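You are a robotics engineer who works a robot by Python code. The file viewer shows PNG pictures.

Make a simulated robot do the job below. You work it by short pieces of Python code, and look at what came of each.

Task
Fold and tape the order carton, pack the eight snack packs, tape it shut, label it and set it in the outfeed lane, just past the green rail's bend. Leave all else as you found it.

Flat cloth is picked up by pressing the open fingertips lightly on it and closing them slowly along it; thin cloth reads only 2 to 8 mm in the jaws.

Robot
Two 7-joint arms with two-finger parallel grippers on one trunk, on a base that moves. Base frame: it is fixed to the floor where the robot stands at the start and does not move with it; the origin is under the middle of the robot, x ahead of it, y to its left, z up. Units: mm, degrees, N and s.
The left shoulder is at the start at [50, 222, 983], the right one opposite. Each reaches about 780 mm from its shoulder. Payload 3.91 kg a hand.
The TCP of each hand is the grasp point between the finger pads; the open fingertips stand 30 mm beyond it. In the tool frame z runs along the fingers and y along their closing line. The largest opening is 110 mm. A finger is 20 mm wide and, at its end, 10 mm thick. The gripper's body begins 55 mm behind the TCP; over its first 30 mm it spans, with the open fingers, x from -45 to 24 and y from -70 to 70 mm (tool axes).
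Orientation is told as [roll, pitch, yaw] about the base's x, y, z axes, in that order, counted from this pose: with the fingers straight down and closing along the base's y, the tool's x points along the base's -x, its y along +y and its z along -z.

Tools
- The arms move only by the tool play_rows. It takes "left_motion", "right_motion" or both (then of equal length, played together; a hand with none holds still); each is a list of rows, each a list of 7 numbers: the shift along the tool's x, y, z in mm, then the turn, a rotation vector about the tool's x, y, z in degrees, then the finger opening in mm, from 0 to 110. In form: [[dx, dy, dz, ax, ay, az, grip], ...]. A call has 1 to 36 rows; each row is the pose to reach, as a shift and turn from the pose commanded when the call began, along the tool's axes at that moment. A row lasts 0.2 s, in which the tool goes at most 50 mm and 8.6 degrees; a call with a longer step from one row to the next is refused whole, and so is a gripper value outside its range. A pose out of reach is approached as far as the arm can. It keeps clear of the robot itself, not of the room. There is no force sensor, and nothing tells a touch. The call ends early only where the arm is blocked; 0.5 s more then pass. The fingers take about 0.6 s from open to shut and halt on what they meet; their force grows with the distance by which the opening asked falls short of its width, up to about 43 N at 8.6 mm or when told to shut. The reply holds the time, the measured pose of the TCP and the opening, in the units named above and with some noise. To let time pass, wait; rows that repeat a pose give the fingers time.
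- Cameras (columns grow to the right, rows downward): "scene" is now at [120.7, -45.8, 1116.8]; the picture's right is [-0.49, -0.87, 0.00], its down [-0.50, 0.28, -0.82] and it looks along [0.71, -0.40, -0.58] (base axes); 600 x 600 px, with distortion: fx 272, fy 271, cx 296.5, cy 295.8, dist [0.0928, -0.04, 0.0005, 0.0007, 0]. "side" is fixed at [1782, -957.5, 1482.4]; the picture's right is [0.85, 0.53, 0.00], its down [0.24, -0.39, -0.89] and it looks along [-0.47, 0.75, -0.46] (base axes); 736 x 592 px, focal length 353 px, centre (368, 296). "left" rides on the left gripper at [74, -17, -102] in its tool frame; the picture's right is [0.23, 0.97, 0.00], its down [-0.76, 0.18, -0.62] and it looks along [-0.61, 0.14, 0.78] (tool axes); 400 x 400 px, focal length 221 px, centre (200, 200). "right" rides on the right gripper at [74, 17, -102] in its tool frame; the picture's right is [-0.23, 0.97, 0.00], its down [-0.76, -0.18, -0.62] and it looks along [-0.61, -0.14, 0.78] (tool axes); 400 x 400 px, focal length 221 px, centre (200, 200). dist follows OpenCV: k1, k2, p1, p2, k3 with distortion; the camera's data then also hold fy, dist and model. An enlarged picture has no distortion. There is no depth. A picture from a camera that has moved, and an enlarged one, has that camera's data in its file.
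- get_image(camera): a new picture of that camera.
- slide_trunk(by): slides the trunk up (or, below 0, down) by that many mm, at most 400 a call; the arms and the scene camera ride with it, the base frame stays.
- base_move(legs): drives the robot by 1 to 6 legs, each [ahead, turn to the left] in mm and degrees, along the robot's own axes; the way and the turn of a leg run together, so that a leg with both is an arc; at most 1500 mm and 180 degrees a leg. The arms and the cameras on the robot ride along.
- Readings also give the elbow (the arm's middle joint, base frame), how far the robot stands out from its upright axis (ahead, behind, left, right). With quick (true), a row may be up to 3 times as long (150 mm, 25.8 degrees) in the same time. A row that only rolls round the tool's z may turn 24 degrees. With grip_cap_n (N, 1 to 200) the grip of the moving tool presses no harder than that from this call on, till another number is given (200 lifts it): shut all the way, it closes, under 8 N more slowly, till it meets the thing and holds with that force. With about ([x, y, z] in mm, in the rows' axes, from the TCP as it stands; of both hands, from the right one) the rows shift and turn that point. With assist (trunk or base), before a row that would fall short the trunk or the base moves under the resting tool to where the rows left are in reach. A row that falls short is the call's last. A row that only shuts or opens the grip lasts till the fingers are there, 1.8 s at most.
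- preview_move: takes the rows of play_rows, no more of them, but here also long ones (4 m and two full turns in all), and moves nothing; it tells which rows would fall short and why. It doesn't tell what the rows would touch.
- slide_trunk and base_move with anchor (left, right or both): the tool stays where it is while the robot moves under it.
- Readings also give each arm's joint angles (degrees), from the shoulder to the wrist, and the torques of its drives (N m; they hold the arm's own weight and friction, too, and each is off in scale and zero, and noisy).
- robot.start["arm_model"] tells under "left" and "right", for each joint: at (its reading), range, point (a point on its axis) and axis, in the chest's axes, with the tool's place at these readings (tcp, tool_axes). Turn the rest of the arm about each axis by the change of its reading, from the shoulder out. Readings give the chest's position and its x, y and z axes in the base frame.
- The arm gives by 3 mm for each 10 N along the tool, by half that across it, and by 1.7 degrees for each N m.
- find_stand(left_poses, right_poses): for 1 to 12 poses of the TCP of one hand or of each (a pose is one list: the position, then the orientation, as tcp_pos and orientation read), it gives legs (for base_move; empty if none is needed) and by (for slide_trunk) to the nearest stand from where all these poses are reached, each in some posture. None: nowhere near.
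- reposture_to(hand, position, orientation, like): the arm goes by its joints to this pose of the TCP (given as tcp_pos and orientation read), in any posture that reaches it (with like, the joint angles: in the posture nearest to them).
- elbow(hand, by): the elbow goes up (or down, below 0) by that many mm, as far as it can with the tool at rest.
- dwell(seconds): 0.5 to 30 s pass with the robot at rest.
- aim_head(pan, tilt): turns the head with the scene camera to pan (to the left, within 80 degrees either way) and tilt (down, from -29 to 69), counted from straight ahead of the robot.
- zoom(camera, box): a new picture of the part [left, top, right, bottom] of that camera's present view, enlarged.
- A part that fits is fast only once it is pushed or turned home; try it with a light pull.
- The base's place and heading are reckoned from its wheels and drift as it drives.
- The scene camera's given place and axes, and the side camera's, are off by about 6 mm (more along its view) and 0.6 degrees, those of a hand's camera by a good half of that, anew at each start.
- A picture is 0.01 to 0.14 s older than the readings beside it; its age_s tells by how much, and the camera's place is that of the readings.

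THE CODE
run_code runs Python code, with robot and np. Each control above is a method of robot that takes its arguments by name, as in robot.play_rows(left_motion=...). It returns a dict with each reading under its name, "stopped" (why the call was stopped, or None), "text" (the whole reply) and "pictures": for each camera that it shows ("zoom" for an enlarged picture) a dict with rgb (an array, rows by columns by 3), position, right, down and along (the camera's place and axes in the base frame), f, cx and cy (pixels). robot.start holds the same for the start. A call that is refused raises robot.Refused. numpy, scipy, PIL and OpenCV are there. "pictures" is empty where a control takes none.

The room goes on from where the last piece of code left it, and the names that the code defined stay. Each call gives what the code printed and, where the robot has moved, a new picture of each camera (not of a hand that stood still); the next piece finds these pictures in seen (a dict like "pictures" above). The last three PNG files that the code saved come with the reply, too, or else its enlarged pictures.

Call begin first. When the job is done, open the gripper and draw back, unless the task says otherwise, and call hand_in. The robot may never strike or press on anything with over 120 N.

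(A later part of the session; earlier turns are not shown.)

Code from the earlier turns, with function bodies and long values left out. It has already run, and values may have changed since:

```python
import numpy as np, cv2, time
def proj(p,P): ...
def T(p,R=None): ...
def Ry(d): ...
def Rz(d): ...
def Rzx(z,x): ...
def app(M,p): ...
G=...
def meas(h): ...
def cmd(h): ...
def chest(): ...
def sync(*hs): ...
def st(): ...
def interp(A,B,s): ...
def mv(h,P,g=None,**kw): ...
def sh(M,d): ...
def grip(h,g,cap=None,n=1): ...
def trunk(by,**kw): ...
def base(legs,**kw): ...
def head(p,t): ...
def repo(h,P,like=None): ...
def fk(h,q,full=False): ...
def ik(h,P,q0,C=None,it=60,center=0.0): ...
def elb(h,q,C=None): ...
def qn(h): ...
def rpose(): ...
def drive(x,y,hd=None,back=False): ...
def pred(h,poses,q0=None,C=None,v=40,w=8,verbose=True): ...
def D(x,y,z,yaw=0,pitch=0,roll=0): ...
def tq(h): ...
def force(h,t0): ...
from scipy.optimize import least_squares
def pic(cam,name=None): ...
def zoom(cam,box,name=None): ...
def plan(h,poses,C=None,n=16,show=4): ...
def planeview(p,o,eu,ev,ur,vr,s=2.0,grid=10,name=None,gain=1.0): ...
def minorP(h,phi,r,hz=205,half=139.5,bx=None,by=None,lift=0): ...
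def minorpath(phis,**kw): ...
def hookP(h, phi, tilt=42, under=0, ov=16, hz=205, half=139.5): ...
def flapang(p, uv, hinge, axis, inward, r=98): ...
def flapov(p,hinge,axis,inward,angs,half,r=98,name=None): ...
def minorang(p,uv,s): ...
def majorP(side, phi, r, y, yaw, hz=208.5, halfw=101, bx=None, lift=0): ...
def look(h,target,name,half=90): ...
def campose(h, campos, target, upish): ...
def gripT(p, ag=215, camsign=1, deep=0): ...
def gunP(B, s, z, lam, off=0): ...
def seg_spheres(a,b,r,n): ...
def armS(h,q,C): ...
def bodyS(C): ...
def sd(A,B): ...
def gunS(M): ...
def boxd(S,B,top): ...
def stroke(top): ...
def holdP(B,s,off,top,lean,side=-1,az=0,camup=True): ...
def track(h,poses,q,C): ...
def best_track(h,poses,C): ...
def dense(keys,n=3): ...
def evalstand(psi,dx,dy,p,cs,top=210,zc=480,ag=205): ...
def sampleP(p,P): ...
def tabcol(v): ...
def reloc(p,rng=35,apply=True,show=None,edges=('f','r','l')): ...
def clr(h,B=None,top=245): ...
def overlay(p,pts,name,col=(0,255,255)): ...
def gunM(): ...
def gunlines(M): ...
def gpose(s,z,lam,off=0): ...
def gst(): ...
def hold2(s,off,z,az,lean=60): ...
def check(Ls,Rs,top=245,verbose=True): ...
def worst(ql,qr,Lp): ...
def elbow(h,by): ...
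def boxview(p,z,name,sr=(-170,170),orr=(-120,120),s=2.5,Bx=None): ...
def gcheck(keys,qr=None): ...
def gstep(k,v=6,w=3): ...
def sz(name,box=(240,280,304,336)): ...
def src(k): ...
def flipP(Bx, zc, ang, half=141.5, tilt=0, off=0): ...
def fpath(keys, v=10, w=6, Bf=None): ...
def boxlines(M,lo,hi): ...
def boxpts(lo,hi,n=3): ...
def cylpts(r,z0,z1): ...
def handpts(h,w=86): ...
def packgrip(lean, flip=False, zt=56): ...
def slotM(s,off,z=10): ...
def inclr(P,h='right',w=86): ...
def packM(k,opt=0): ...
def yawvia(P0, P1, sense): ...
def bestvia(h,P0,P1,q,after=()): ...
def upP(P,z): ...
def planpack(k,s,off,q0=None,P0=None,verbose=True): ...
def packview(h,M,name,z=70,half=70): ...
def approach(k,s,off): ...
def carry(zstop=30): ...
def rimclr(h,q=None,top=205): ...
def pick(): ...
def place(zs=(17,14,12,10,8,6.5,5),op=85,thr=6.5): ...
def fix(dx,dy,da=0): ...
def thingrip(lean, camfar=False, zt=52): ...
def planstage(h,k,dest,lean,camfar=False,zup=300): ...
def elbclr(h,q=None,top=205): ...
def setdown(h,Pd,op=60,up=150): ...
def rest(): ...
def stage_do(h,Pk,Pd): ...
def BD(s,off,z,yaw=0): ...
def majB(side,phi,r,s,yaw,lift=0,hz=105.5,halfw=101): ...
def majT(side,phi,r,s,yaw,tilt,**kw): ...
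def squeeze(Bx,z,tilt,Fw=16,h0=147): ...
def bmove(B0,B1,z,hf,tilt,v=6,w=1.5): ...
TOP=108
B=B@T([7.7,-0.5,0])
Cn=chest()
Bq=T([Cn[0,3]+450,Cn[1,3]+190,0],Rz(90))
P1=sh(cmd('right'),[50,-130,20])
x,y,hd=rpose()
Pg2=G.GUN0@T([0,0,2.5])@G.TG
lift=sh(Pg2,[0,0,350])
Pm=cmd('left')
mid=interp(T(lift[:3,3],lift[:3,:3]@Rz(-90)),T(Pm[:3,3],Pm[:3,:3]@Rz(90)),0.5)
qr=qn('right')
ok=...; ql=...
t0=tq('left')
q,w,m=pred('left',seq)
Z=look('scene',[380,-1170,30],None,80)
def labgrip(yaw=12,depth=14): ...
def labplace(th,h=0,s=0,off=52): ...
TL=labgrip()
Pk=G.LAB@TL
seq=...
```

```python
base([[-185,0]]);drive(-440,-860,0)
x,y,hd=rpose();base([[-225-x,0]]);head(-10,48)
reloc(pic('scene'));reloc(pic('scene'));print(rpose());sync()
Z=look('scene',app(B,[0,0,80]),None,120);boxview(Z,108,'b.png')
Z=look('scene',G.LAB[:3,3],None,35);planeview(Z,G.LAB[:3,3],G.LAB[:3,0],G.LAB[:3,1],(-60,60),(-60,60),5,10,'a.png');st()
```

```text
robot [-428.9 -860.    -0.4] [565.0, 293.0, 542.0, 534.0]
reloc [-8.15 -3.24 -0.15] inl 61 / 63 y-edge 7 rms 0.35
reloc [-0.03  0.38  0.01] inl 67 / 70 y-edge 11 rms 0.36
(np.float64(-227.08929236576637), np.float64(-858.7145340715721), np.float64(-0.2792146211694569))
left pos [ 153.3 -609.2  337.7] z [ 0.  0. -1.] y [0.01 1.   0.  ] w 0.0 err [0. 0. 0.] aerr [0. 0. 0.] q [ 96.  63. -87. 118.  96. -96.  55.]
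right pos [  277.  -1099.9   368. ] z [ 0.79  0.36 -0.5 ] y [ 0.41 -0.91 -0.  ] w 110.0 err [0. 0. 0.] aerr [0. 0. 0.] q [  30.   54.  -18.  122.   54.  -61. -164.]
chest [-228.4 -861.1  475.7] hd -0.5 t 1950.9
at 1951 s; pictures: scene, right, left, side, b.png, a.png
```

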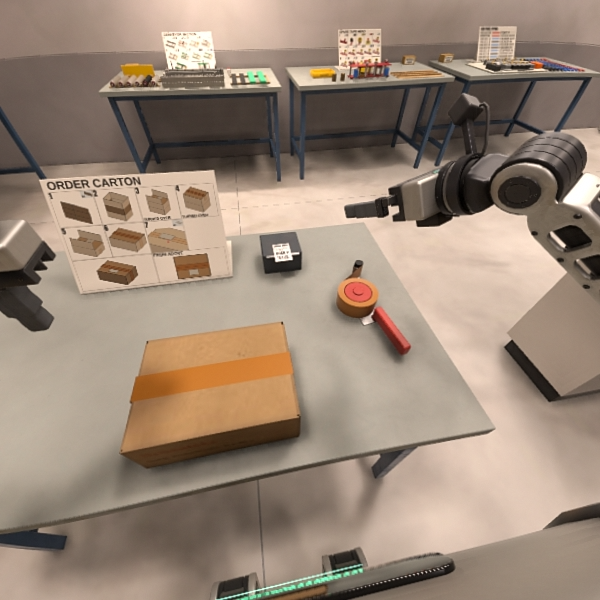

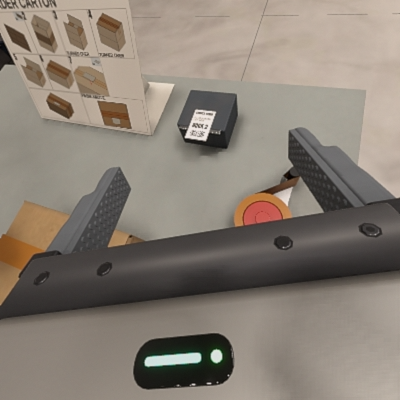

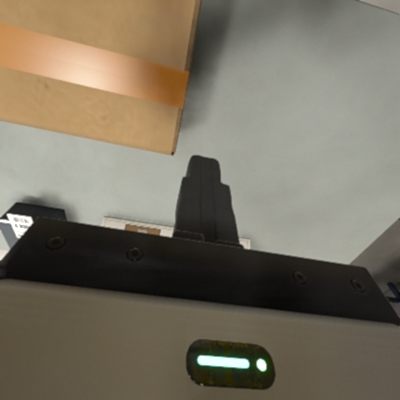

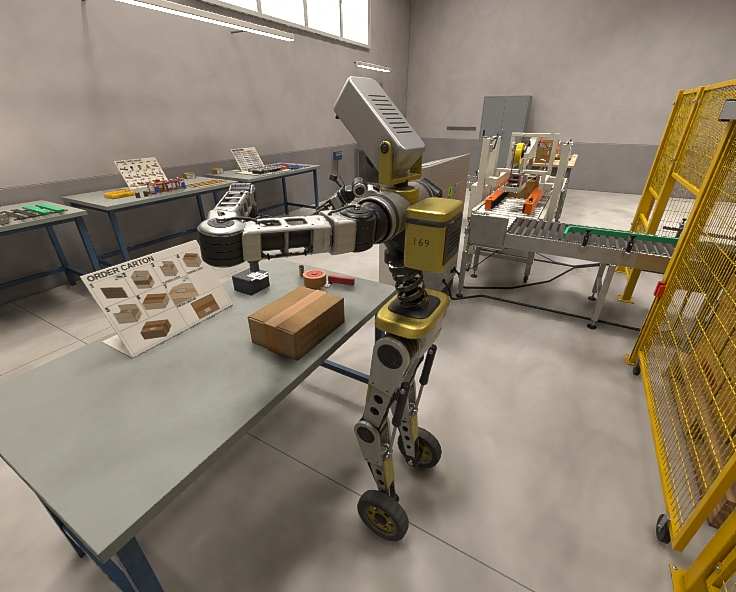

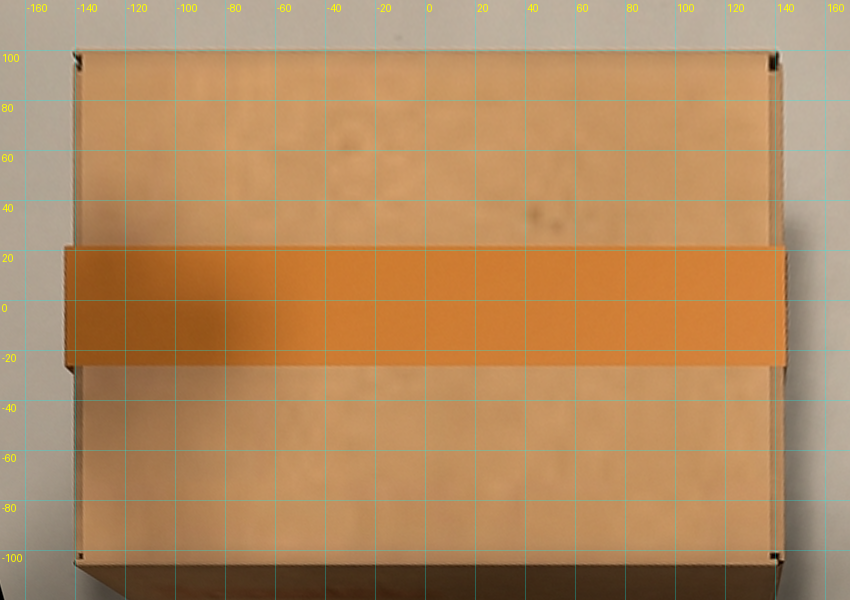

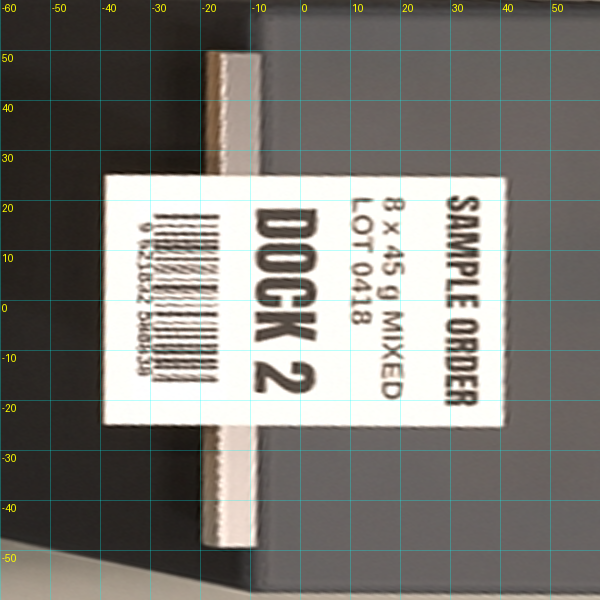

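```python
import inspect
import types
fn=[k for k,v in globals().items() if isinstance(v,types.FunctionType)]
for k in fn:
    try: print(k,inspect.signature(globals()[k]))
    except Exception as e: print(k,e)
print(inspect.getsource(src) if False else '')
p=pic('scene','a.png')
st()
```

```text
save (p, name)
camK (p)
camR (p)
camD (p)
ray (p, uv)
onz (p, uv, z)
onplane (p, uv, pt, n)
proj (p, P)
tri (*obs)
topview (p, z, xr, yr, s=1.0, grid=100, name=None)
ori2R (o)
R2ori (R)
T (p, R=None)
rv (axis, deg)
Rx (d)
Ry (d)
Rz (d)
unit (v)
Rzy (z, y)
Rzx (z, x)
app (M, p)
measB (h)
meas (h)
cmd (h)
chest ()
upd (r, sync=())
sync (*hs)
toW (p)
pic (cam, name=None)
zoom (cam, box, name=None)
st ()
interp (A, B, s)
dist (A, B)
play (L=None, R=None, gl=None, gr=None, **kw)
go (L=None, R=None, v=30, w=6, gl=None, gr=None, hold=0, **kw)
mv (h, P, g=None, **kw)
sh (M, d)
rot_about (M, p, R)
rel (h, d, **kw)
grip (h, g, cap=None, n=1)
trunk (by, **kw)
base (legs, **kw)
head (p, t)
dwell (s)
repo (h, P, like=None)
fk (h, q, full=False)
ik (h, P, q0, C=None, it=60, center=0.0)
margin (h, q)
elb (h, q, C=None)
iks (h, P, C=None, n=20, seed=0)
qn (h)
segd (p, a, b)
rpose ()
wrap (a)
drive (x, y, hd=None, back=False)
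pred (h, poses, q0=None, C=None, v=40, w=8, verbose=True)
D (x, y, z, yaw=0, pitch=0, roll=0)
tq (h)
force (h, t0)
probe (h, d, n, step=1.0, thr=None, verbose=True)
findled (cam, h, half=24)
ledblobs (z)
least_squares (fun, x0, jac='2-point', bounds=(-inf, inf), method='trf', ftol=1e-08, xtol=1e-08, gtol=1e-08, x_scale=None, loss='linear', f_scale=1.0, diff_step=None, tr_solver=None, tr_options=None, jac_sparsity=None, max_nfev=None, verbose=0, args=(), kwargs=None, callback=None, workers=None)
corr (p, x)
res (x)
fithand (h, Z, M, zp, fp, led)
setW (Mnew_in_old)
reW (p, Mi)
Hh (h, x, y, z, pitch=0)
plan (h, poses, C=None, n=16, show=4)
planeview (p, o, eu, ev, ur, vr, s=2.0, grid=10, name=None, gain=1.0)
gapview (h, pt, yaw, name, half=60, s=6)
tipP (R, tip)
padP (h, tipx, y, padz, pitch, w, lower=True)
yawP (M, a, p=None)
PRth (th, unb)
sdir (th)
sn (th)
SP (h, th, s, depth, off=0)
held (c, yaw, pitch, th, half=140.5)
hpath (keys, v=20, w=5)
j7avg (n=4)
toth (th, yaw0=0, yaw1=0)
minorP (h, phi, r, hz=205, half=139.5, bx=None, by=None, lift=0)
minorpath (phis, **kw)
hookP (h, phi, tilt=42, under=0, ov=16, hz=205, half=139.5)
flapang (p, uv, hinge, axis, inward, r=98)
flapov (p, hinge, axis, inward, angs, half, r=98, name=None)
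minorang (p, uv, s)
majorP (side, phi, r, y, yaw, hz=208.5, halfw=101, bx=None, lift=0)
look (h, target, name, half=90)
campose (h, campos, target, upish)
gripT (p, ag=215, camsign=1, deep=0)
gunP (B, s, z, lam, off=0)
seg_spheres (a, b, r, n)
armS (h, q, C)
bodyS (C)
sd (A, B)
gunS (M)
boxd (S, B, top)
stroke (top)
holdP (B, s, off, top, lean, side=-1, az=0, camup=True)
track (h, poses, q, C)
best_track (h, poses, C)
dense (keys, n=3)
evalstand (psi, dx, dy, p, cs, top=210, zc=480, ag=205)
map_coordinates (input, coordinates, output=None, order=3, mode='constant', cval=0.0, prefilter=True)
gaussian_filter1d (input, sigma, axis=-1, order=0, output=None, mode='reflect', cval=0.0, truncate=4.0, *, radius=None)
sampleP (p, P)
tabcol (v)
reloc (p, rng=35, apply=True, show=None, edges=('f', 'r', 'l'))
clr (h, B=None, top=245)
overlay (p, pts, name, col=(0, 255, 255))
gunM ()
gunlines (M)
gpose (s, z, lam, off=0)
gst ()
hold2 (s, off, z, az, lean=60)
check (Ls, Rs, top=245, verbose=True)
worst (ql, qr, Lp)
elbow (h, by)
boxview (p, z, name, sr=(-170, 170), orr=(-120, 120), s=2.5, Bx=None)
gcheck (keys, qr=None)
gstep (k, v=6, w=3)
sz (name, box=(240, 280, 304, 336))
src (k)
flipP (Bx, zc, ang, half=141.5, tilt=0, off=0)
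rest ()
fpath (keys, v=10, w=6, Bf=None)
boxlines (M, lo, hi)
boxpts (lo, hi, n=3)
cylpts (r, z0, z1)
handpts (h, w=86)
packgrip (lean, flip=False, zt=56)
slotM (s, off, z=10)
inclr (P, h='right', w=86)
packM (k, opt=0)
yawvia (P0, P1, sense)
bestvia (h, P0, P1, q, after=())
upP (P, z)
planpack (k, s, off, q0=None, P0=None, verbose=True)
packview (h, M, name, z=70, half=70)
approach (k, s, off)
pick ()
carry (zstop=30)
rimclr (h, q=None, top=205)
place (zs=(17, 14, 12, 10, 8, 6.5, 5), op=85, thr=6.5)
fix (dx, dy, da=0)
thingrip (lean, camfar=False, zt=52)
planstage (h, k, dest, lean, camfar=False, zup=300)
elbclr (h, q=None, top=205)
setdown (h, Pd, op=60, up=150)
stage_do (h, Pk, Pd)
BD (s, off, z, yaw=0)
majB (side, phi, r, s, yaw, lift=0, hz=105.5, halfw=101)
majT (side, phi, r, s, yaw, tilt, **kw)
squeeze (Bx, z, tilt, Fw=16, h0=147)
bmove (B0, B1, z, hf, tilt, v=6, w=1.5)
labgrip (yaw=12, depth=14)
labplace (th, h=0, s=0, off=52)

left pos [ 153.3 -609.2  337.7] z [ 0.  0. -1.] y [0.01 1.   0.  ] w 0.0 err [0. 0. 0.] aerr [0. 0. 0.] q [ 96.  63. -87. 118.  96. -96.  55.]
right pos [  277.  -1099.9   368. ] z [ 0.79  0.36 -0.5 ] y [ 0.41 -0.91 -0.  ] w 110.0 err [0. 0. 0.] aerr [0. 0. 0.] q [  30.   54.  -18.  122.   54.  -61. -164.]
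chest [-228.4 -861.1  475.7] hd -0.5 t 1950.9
at 1951 s; pictures: a.png
```

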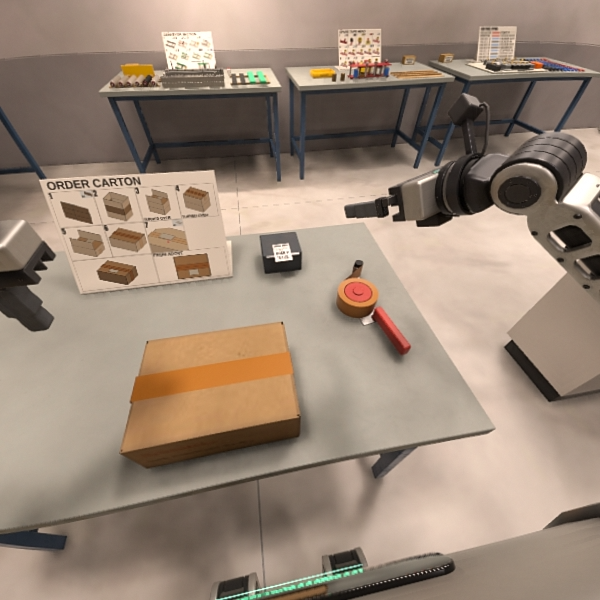

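```python
z=zoom('scene',[130,205,230,290],'a.png')
z=zoom('scene',[245,215,325,295],'b.png')
print(B.round(1)); print(G.LAB.round(2)); print(Pk.round(2)); print([P[:3,3].round(0) for P in seq])
```

```text
[[   0.    -1.     0.   154.8]
 [   1.     0.     0.  -772.8]
 [   0.     0.     1.     0. ]
 [   0.     0.     0.     1. ]]
[[   1.     -0.01    0.    534.5 ]
 [   0.01    1.      0.   -952.8 ]
 [   0.      0.      1.     76.1 ]
 [   0.      0.      0.      1.  ]]
[[  -0.21    0.      0.98  479.2 ]
 [   0.98    0.      0.21 -959.42]
 [   0.      1.      0.     76.1 ]
 [   0.      0.      0.      1.  ]]
[array([ 435., -969.,  226.]), array([ 435., -969.,   76.]), array([ 479., -959.,   76.]), array([ 419., -959.,   86.]), array([ 409., -959.,  206.]), array([ 266., -943.,  262.]), array([ 109., -819.,  228.]), array([ 109., -819.,  148.])]
at 1951 s; pictures: a.png, b.png
```

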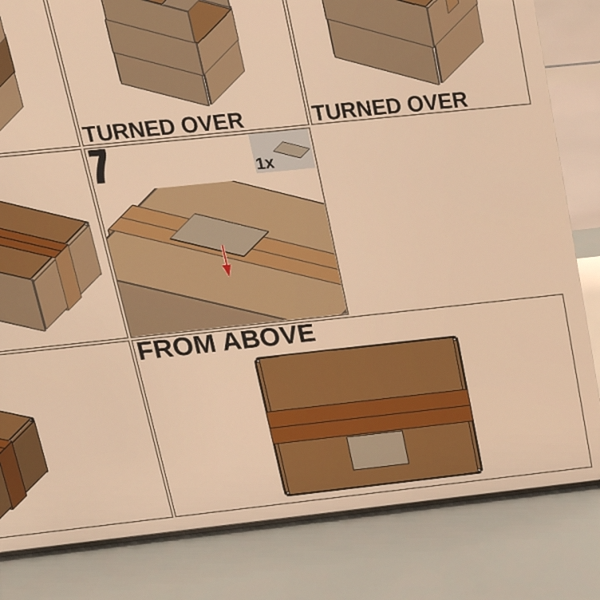

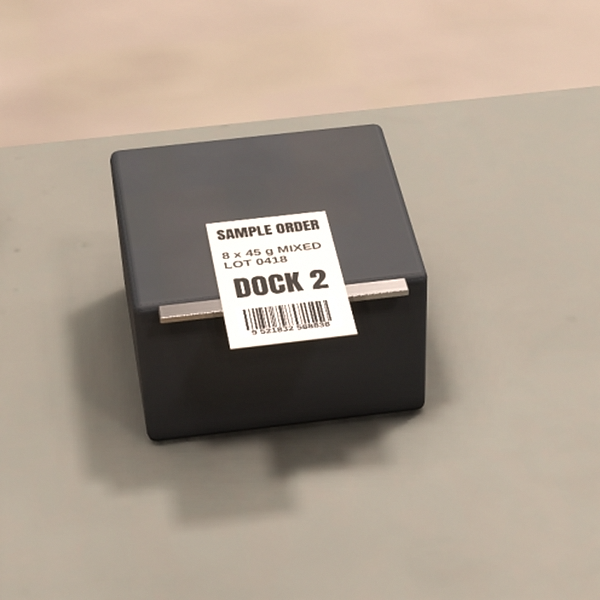

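```python
mv('left',D(153,-560,400,0))
trunk(-95); sync('left','right'); st()
grip('right',30)
C=chest()
like=[29,-5,-8,84,8,-24,82]
q,dd,aa=ik('right',seq[0],np.array(like,float),C);print(q.round(0),dd,aa,elb('right',q,C).round(0))
r=pred('right',seq[1:],q0=q)
for k in range(0,1): pass
import inspect
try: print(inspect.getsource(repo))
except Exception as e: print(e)
```

```text
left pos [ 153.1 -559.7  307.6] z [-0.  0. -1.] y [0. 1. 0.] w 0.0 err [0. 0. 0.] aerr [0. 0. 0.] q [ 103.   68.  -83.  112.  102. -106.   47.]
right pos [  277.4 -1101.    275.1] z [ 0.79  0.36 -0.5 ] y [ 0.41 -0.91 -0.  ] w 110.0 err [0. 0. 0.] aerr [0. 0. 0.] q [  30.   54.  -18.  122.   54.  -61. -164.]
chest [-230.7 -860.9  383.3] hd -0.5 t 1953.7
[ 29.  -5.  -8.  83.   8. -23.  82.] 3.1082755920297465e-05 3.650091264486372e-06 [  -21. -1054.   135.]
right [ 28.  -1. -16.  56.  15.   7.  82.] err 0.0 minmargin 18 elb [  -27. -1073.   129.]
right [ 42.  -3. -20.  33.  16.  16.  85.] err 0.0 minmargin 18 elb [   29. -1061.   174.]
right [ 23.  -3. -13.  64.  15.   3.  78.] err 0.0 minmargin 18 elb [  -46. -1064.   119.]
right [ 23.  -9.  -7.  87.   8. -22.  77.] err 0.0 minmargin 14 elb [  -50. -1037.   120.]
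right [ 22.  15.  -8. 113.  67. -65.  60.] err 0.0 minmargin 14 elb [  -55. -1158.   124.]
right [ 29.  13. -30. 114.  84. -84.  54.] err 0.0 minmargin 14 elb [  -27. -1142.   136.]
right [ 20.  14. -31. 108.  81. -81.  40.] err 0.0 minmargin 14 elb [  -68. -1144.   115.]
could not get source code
at 1954 s; pictures: scene, right, left, side
```

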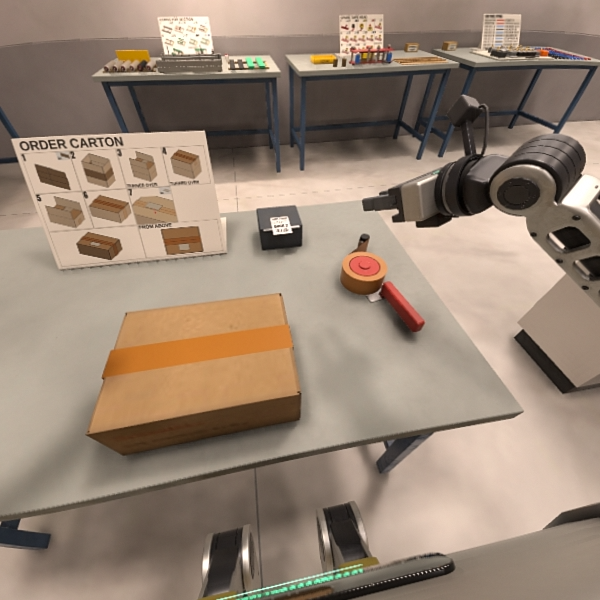

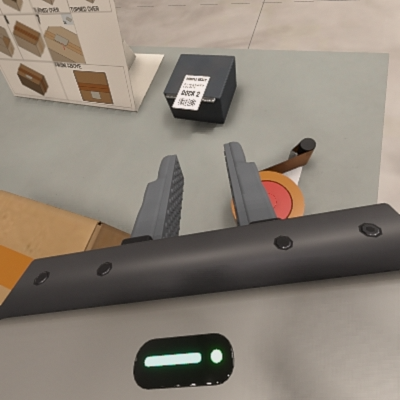

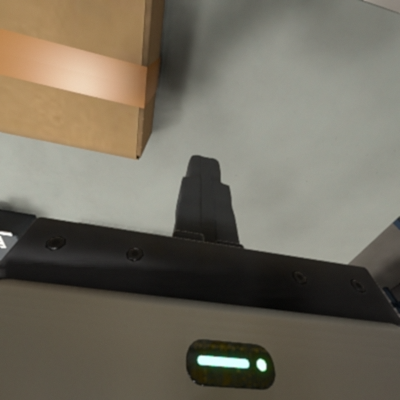

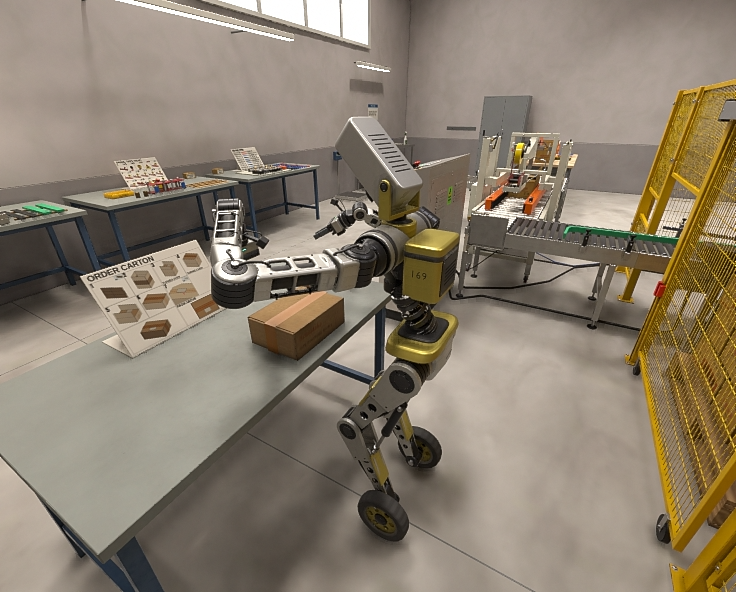

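```python
C=chest();q0=qn('right');q1=q.copy()
S=armS('right',q0,C);print(type(S), np.shape(S) if not isinstance(S,(tuple,dict)) else [np.shape(x) for x in S])
def rep(q,tag=''):
    S=armS('right',q,C)
    S=np.array(S)
    low=(S[:,2]-S[:,3]); m=(S[:,0]>-S[:,3])
    gunpts=np.array([[367,-1130,28,60],[240,-1182,25,30],[190,-1195,25,30],[290,-1165,25,30],[450,-1150,25,30]])
    dg=(np.linalg.norm(S[:,None,:3]-gunpts[None,:,:3],axis=2)-S[:,None,3]-gunpts[None,:,3]).min()
    print(tag,(C@fk('right',q))[:3,3].round(0),'table %.0f'%low[m].min(),'box',np.round(boxd(S,B,108),0),'gun %.0f'%dg)
for s in np.linspace(0,1,9): rep(q0+(q1-q0)*s,'%.2f'%s)
qq=q1
for P in seq[1:]:
    qq,_,_=pred('right',[P],q0=qq,verbose=False);rep(qq)
print(np.array(armS('right',qq,C)).round(0))
```

```text
<class 'numpy.ndarray'> (20, 4)
0.00 [  277. -1099.   274.] table 213 box 225.0 gun 177
0.12 [  308. -1094.   281.] table 191 box 234.0 gun 178
0.25 [  337. -1089.   283.] table 126 box 232.0 gun 172
0.38 [  362. -1081.   280.] table 107 box 203.0 gun 161
0.50 [  384. -1071.   274.] table 92 box 185.0 gun 128
0.62 [  403. -1055.   264.] table 81 box 177.0 gun 96
0.75 [  418. -1034.   251.] table 74 box 118.0 gun 107
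0.88 [  429. -1005.   238.] table 71 box 88.0 gun 106
1.00 [ 435. -969.  226.] table 73 box 90.0 gun 112
 [ 435. -969.   76.] table 2 box 29.0 gun 38
 [ 479. -959.   76.] table 2 box 35.0 gun 39
 [ 419. -959.   86.] table 12 box 13.0 gun 51
 [ 409. -959.  206.] table 58 box 71.0 gun 108
 [ 266. -943.  262.] table 62 box 136.0 gun 161
 [ 109. -819.  228.] table 74 box 84.0 gun 157
 [ 109. -819.  148.] table 89 box 4.0 gun 168
[[ -182. -1083.   383.    62.]
 [ -154. -1099.   316.    62.]
 [ -125. -1114.   249.    62.]
 [  -96. -1129.   182.    62.]
 [  -68. -1144.   115.    62.]
 [  -68. -1144.   115.    48.]
 [  -25. -1113.   137.    48.]
 [   18. -1082.   160.    48.]
 [   61. -1050.   182.    48.]
 [  104. -1019.   205.    48.]
 [  147.  -988.   227.    48.]
 [  105.  -801.   140.    14.]
 [  110.  -823.   150.    18.]
 [  116.  -850.   163.    20.]
 [  136.  -909.   148.    36.]
 [  136.  -893.   183.    36.]
 [  136.  -877.   217.    36.]
 [   58.  -925.   198.    32.]
 [  136.  -939.   204.    48.]
 [  147.  -988.   227.    58.]]
at 1954 s; pictures: none, as the robot has not moved
```

```python
repo('right',seq[0],like=like); sync('right'); st()
mv('right',sh(seq[1],[0,0,30]),v=20); sync('right'); st()
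p=pic('right');look('right',G.LAB[:3,3]+[-20,0,0],'a.png',half=60)
```

```text
left pos [ 153.1 -559.6  307.5] z [-0.  0. -1.] y [0. 1. 0.] w 0.0 err [ 0.   0.1 -0.1] aerr [0. 0. 0.] q [ 103.   68.  -83.  112.  102. -106.   47.]
right pos [ 435.1 -968.9  226.6] z [ 0.98  0.21 -0.  ] y [-0.    0.01  1.  ] w 29.9 err [0. 0. 0.] aerr [0. 0. 0.] q [ 47.  24. -53.  83. -28. -31. 165.]
chest [-229.4 -860.5  382.5] hd -0.5 t 1961.4
left pos [ 153.1 -559.6  307.4] z [-0.  0. -1.] y [0. 1. 0.] w 0.0 err [ 0.   0.1 -0.2] aerr [0. 0. 0.] q [ 103.   68.  -83.  112.  102. -106.   47.]
right pos [ 434.7 -968.6  105.7] z [0.98 0.22 0.  ] y [-0. -0.  1.] w 29.9 err [0. 0. 0.] aerr [0. 0. 0.] q [ 26.  -2. -14.  64. -55.   0. 150.]
chest [-229.4 -860.5  382.1] hd -0.5 t 1963.6
at 1964 s; pictures: scene, right, side, a.png
```

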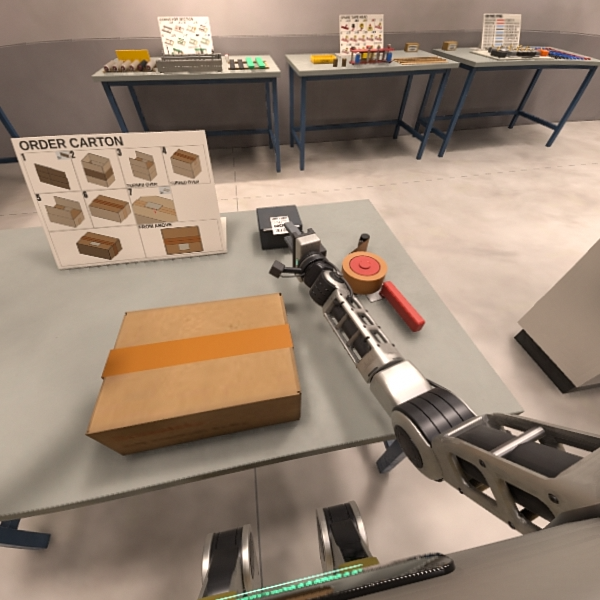

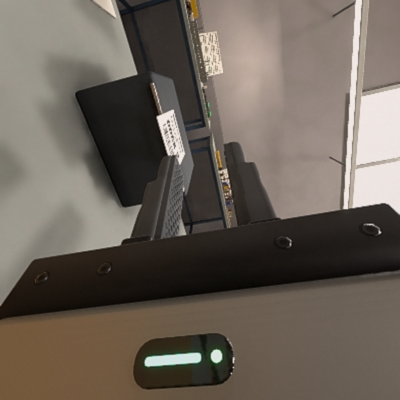

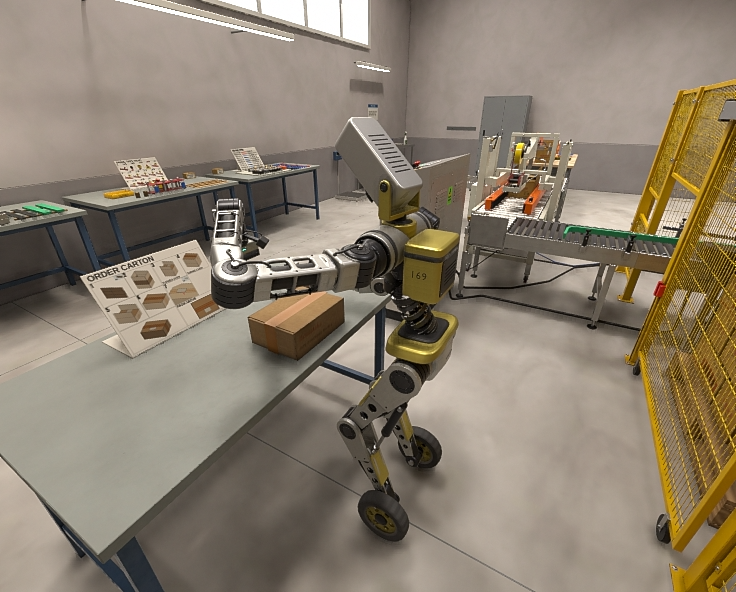

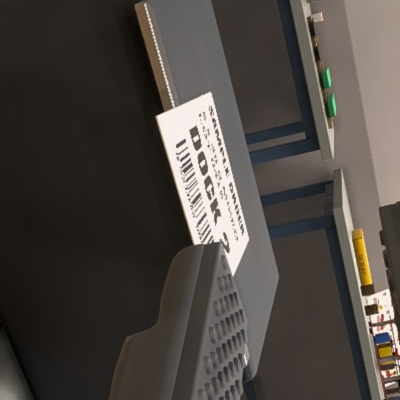

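```python
z1=look('right',G.LAB[:3,3]+[-20,0,0],None,half=60)
cor=[app(G.LAB,np.array([a,b,0.])) for a,b in [(-40,25),(40,25),(40,-25),(-40,-25)]]
print([proj(z1,c).round(0) for c in cor])
r=pred('right',seq[1:])
mv('right',sh(seq[1],[0,0,6]),v=10); st()
z2=look('right',G.LAB[:3,3]+[-20,0,0],'a.png',half=50)
print([proj(z2,c).round(0) for c in cor])
```

```text
[array([154., 111.]), array([210.,  85.]), array([250., 236.]), array([216., 318.])]
right [ 26. -13.   6.  57. -73.  13. 148.] err 0.0 minmargin 10 elb [  -34. -1021.   130.]
right [ 42. -18.  30.  35. -72.  23. 126.] err 0.0 minmargin 5 elb [   25. -1004.   181.]
right [ 22. -16.   7.  65. -91.  13. 163.] err 0.0 minmargin 5 elb [  -53. -1005.   125.]
right [  36.  -23.   42.  101. -158.   49.  172.] err 233.4 minmargin 0 elb [  -4. -981.  165.]
right [  51.  -23.   52.  120. -164.  115.  172.] err 233.4 minmargin 0 elb [  45. -983.  215.]
right [  24.  -23.    8.  116. -149.  115.  172.] err 233.4 minmargin 0 elb [ -50. -970.  139.]
right [  11.  -23.    8.  108. -146.  115.  172.] err 233.4 minmargin 0 elb [-106. -970.  117.]
left pos [ 153.1 -559.6  307.4] z [-0.  0. -1.] y [0. 1. 0.] w 0.0 err [ 0.   0.1 -0.2] aerr [0. 0. 0.] q [ 103.   68.  -83.  112.  102. -106.   47.]
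right pos [ 435.4 -969.3   81.4] z [ 0.98  0.21 -0.01] y [ 0.01 -0.    1.  ] w 29.9 err [ 0.1 -0.2 -0.7] aerr [ 0.1  0.4 -0.2] q [ 26.  -8.  -4.  59. -58.   7. 143.]
chest [-229.4 -860.5  382.1] hd -0.5 t 1965.3
[array([163.,  86.]), array([195.,  62.]), array([236., 250.]), array([224., 344.])]
at 1965 s; pictures: scene, right, side, a.png
```

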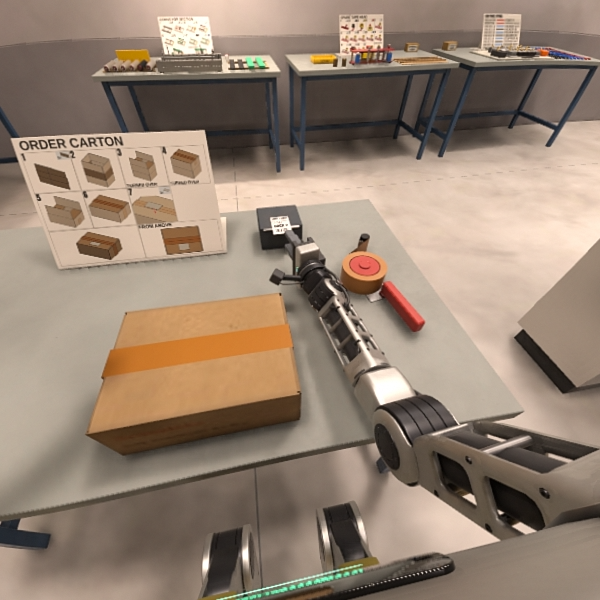

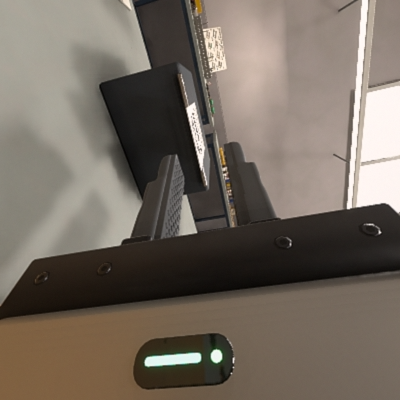

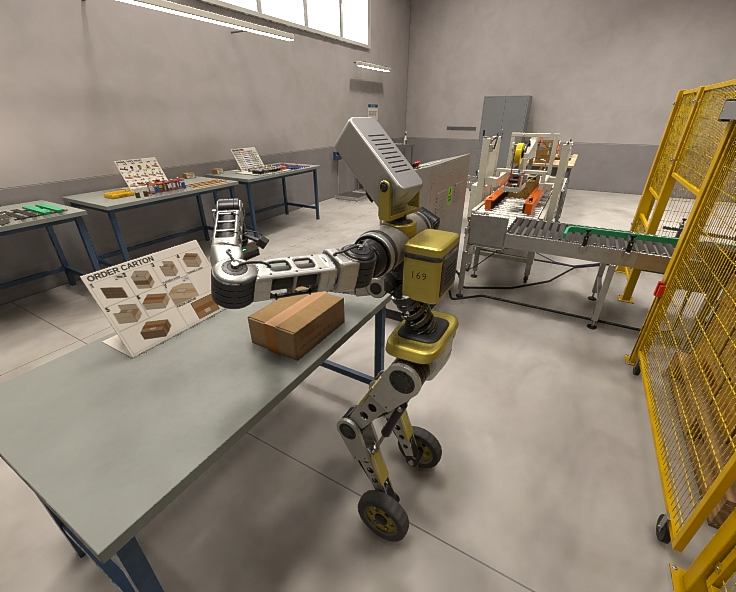

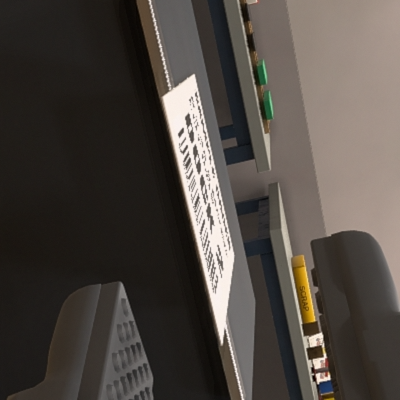

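```python
obs=[(z1,0,(156,115)),(z1,1,(211,92)),(z1,2,(248,238)),(z2,0,(161,96)),(z2,1,(194,73)),(z2,2,(234,255)),(z2,3,(222,347))]
cl=[(-40,25),(40,25),(40,-25),(-40,-25)]
def rs(x):
    M=T(G.LAB[:3,3]+x[:3],Rz(0.4+x[3]))
    return np.concatenate([proj(p,app(M,np.array([*cl[i],0.])))-np.array(uv) for p,i,uv in obs]+[x*0.5])
s_=least_squares(rs,np.zeros(4));print(s_.x.round(1),rs(s_.x).round(1))
mv('right',sh(seq[1],[0,0,25]),v=10)
elbow('right',12); st()
r=pred('right',seq[1:])
```

```text
[ 3.4 -1.8 -1.  -0.5] [-0.4  2.7 -0.4 -0.2  1.4  2.2  0.4 -1.5 -0.3 -1.6  0.3  0.  -0.6 -0.8  1.7 -0.9 -0.5 -0.2]
left pos [ 153.1 -559.6  307.4] z [-0.  0. -1.] y [0. 1. 0.] w 0.0 err [ 0.   0.1 -0.2] aerr [0. 0. 0.] q [ 103.   68.  -83.  112.  102. -106.   47.]
right pos [ 435.3 -969.8  100.6] z [ 0.98  0.21 -0.01] y [ 0.01 -0.    1.  ] w 29.9 err [ 0.  -0.7 -0.5] aerr [ 0.2  0.5 -0.2] q [ 26.  -3. -12.  63. -55.   1. 148.]
chest [-229.4 -860.5  382.1] hd -0.5 t 1966.6
right [ 26. -12.   5.  57. -70.  12. 146.] err 0.0 minmargin 11 elb [  -34. -1025.   130.]
right [ 42. -17.  28.  35. -71.  22. 126.] err 0.0 minmargin 6 elb [   24. -1005.   181.]
right [ 22. -14.   5.  65. -88.  12. 163.] err 0.0 minmargin 6 elb [  -53. -1012.   122.]
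right [  36.  -23.   42.  101. -158.   49.  172.] err 233.4 minmargin 0 elb [  -4. -981.  165.]
right [  51.  -23.   52.  120. -164.  115.  172.] err 233.4 minmargin 0 elb [  45. -983.  215.]
right [  24.  -23.    8.  116. -149.  115.  172.] err 233.4 minmargin 0 elb [ -50. -970.  139.]
right [  11.  -23.    8.  108. -146.  115.  172.] err 233.4 minmargin 0 elb [-106. -970.  117.]
at 1967 s; pictures: scene, right, side
```

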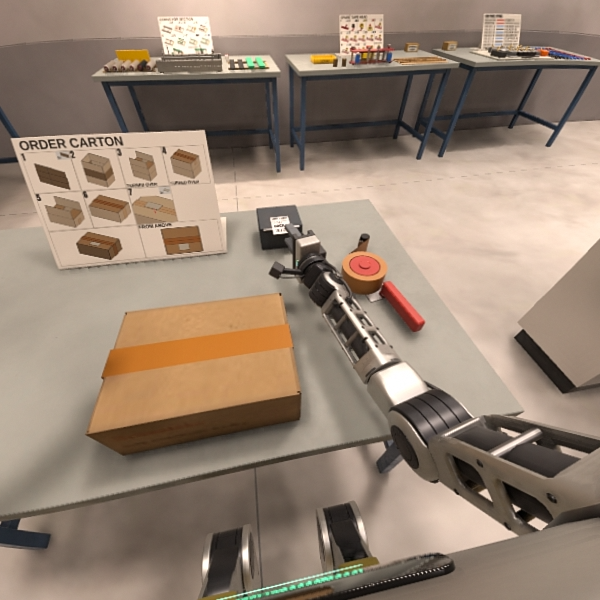

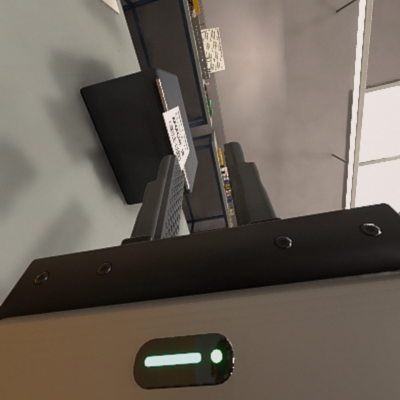

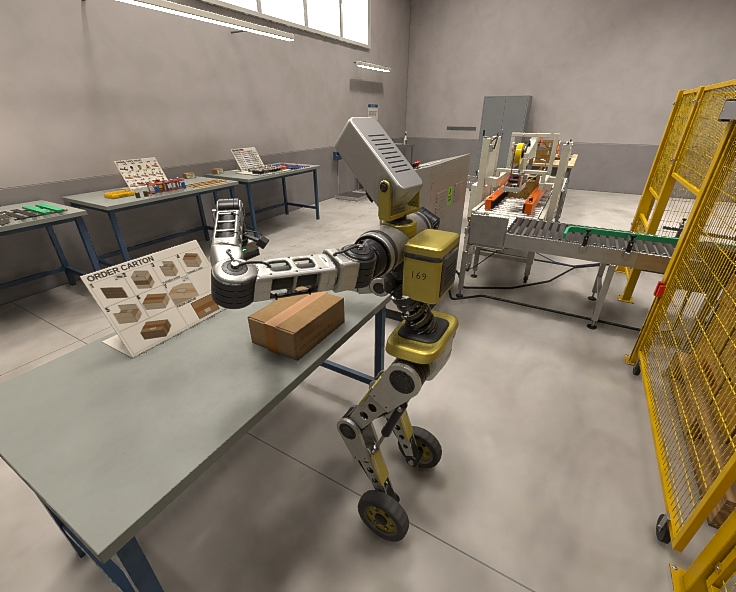

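```python
G.LAB0=G.LAB.copy()
G.LAB=T(G.LAB0[:3,3]+[2.5,-1.5,-0.8],Rz(0.1));Pk=G.LAB@TL;print(Pk[:3,3].round(1))
mv('right',sh(Pk,-22*Pk[:3,2]+[0,0,8]),v=10)
mv('right',sh(Pk,-22*Pk[:3,2]+[0,0,0.5]),v=4); st()
z3=look('right',G.LAB[:3,3]+[-25,0,0],'a.png',half=60)
cor=[app(G.LAB,np.array([a,b,0.])) for a,b in cl]
print([proj(z3,c).round(0) for c in cor])
zs=look('scene',G.LAB[:3,3]+[-25,0,0],'b.png',half=50)
print([proj(zs,c).round(0) for c in cor], proj(zs,app(meas('right'),np.array([0,15,30.]))))
```

```text
[ 481.7 -960.6   75.3]
left pos [ 153.2 -559.6  307.4] z [-0.  0. -1.] y [0. 1. 0.] w 0.0 err [ 0.1  0.1 -0.2] aerr [0. 0. 0.] q [ 103.   68.  -83.  112.  102. -106.   47.]
right pos [ 460.  -965.2   75.4] z [ 0.98  0.21 -0.01] y [ 0.01 -0.    1.  ] w 29.9 err [-0.1  0.1 -0.4] aerr [0.2 0.4 0.1] q [ 33. -12.   8.  46. -57.  14. 132.]
chest [-229.4 -860.5  382.1] hd -0.5 t 1968.6
[array([168.,  91.]), array([191.,  62.]), array([227., 230.]), array([223., 330.])]
[array([252., 327.]), array([231., 229.]), array([335., 219.]), array([364., 315.])] [319.46 300.57]
at 1969 s; pictures: scene, right, side, a.png, b.png
```

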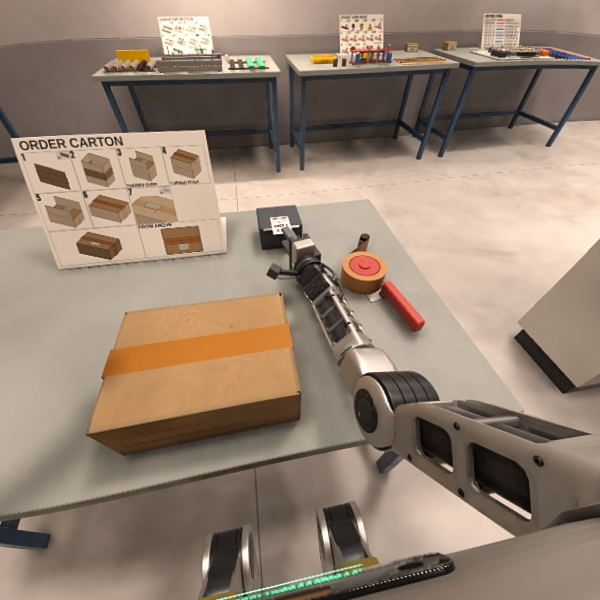

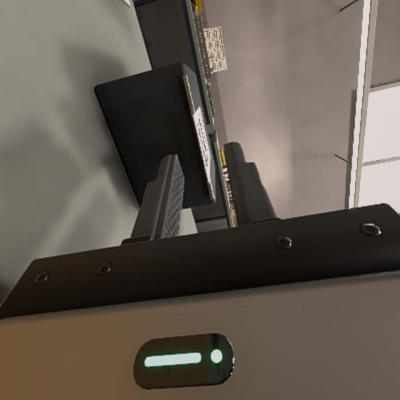

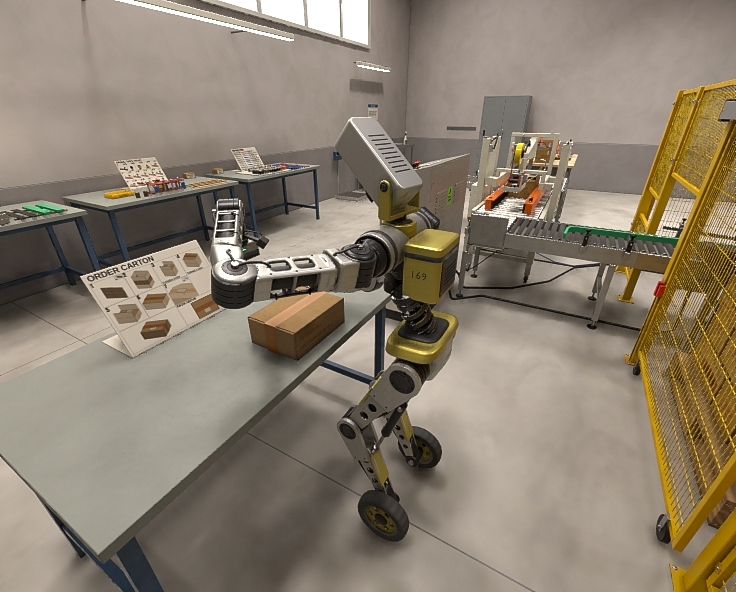

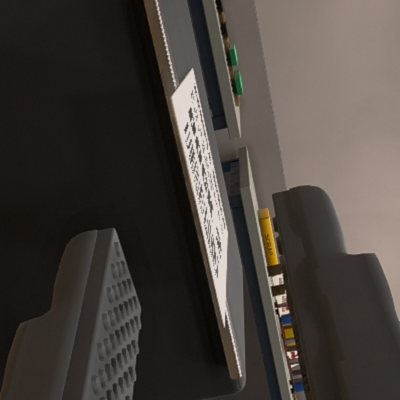

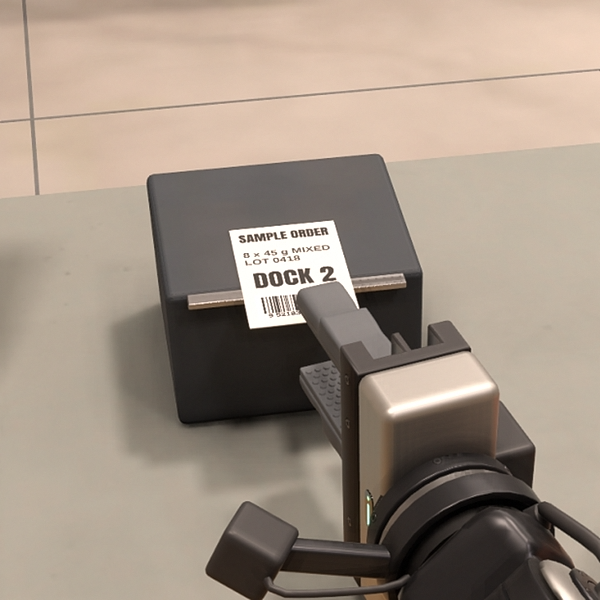

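```python
mv('right',sh(Pk,[0,0,0.4]),v=4); st()
z4=look('right',G.LAB[:3,3]+[-25,0,0],'a.png',half=60)
grip('right',10); 
z5=look('right',G.LAB[:3,3]+[-25,0,0],'b.png',half=60)
print([proj(z5,c).round(0) for c in cor])
```

```text
left pos [ 153.1 -559.6  307.5] z [-0.  0. -1.] y [0. 1. 0.] w 0.0 err [ 0.   0.1 -0.1] aerr [0. 0. 0.] q [ 103.   68.  -83.  112.  102. -106.   47.]
right pos [ 481.4 -960.3   75.5] z [ 0.98  0.21 -0.01] y [ 0.01 -0.    1.  ] w 29.9 err [-0.3  0.3 -0.2] aerr [0.1 0.4 0.1] q [ 42. -14.  17.  33. -54.  19. 120.]
chest [-229.4 -860.5  382.1] hd -0.5 t 1970.3
[array([165.,  87.]), array([189.,  38.]), array([227., 215.]), array([226., 344.])]
at 1971 s; pictures: scene, right, side, a.png, b.png
```

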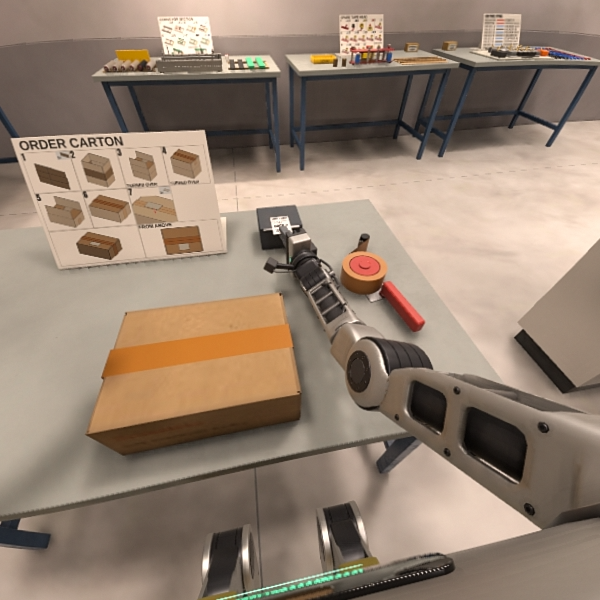

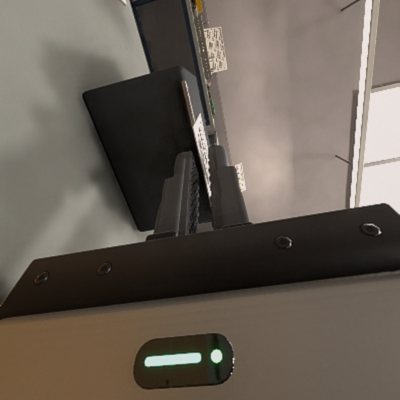

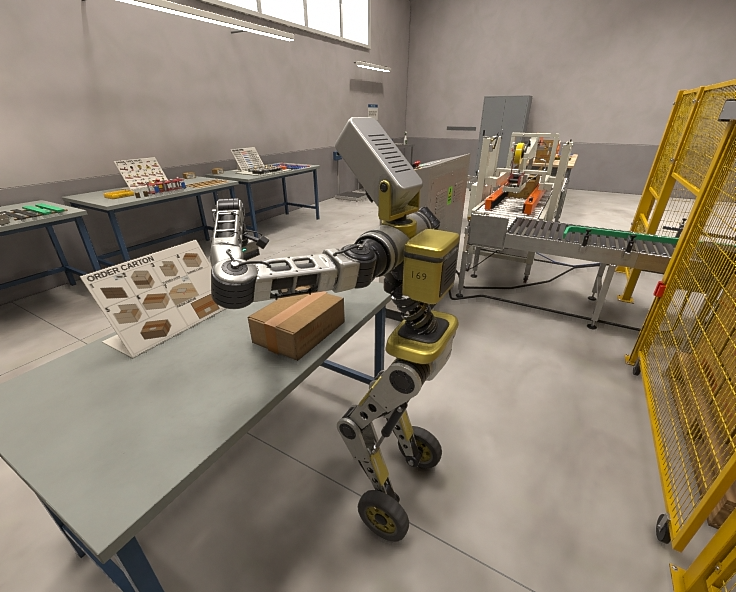

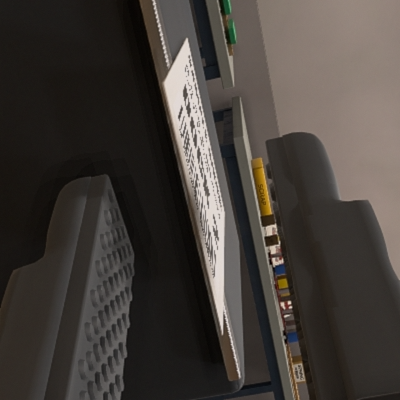

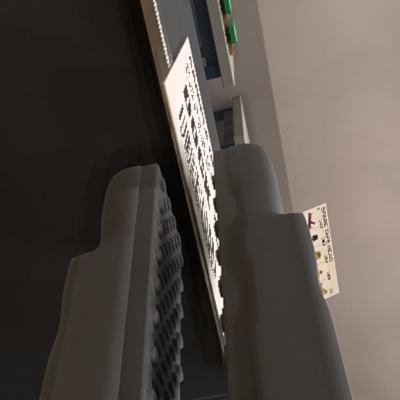

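```python
mv('right',sh(Pk,[0,0,1.2]),v=4)
grip('right',0,n=2); st()
z5=look('right',G.LAB[:3,3]+[-25,0,0],'a.png',half=60)
t0=tq('right');Pg=cmd('right')
for d in ([-2,0,2],[-5,0,5]):
    mv('right',sh(Pg,d),v=3);print(d,(cmd('right')[:3,3]-meas('right')[:3,3]).round(1),force('right',t0).round(1))
z6=look('right',G.LAB[:3,3]+[-25,0,0],'b.png',half=60)
zs=look('scene',G.LAB[:3,3]+[-25,0,0],'c.png',half=50)
```

```text
left pos [ 153.1 -559.6  307.4] z [-0.  0. -1.] y [0. 1. 0.] w 0.0 err [ 0.   0.1 -0.2] aerr [0. 0. 0.] q [ 103.   68.  -83.  112.  102. -106.   47.]
right pos [ 482.4 -961.    75.7] z [ 0.98  0.21 -0.01] y [ 0.01 -0.    1.  ] w 0.0 err [ 0.8 -0.4 -0.8] aerr [0.1 0.3 0.1] q [ 42. -14.  17.  33. -54.  19. 120.]
chest [-229.4 -860.5  382.1] hd -0.5 t 1972.1
[-2, 0, 2] [-0.9 -0.1  0.4] [-1.7 -0.7  0.4]
[-5, 0, 5] [ 0.1 -0.1  0.8] [-7.3 -2.1  2. ]
at 1973 s; pictures: scene, right, side, a.png, b.png, c.png
```

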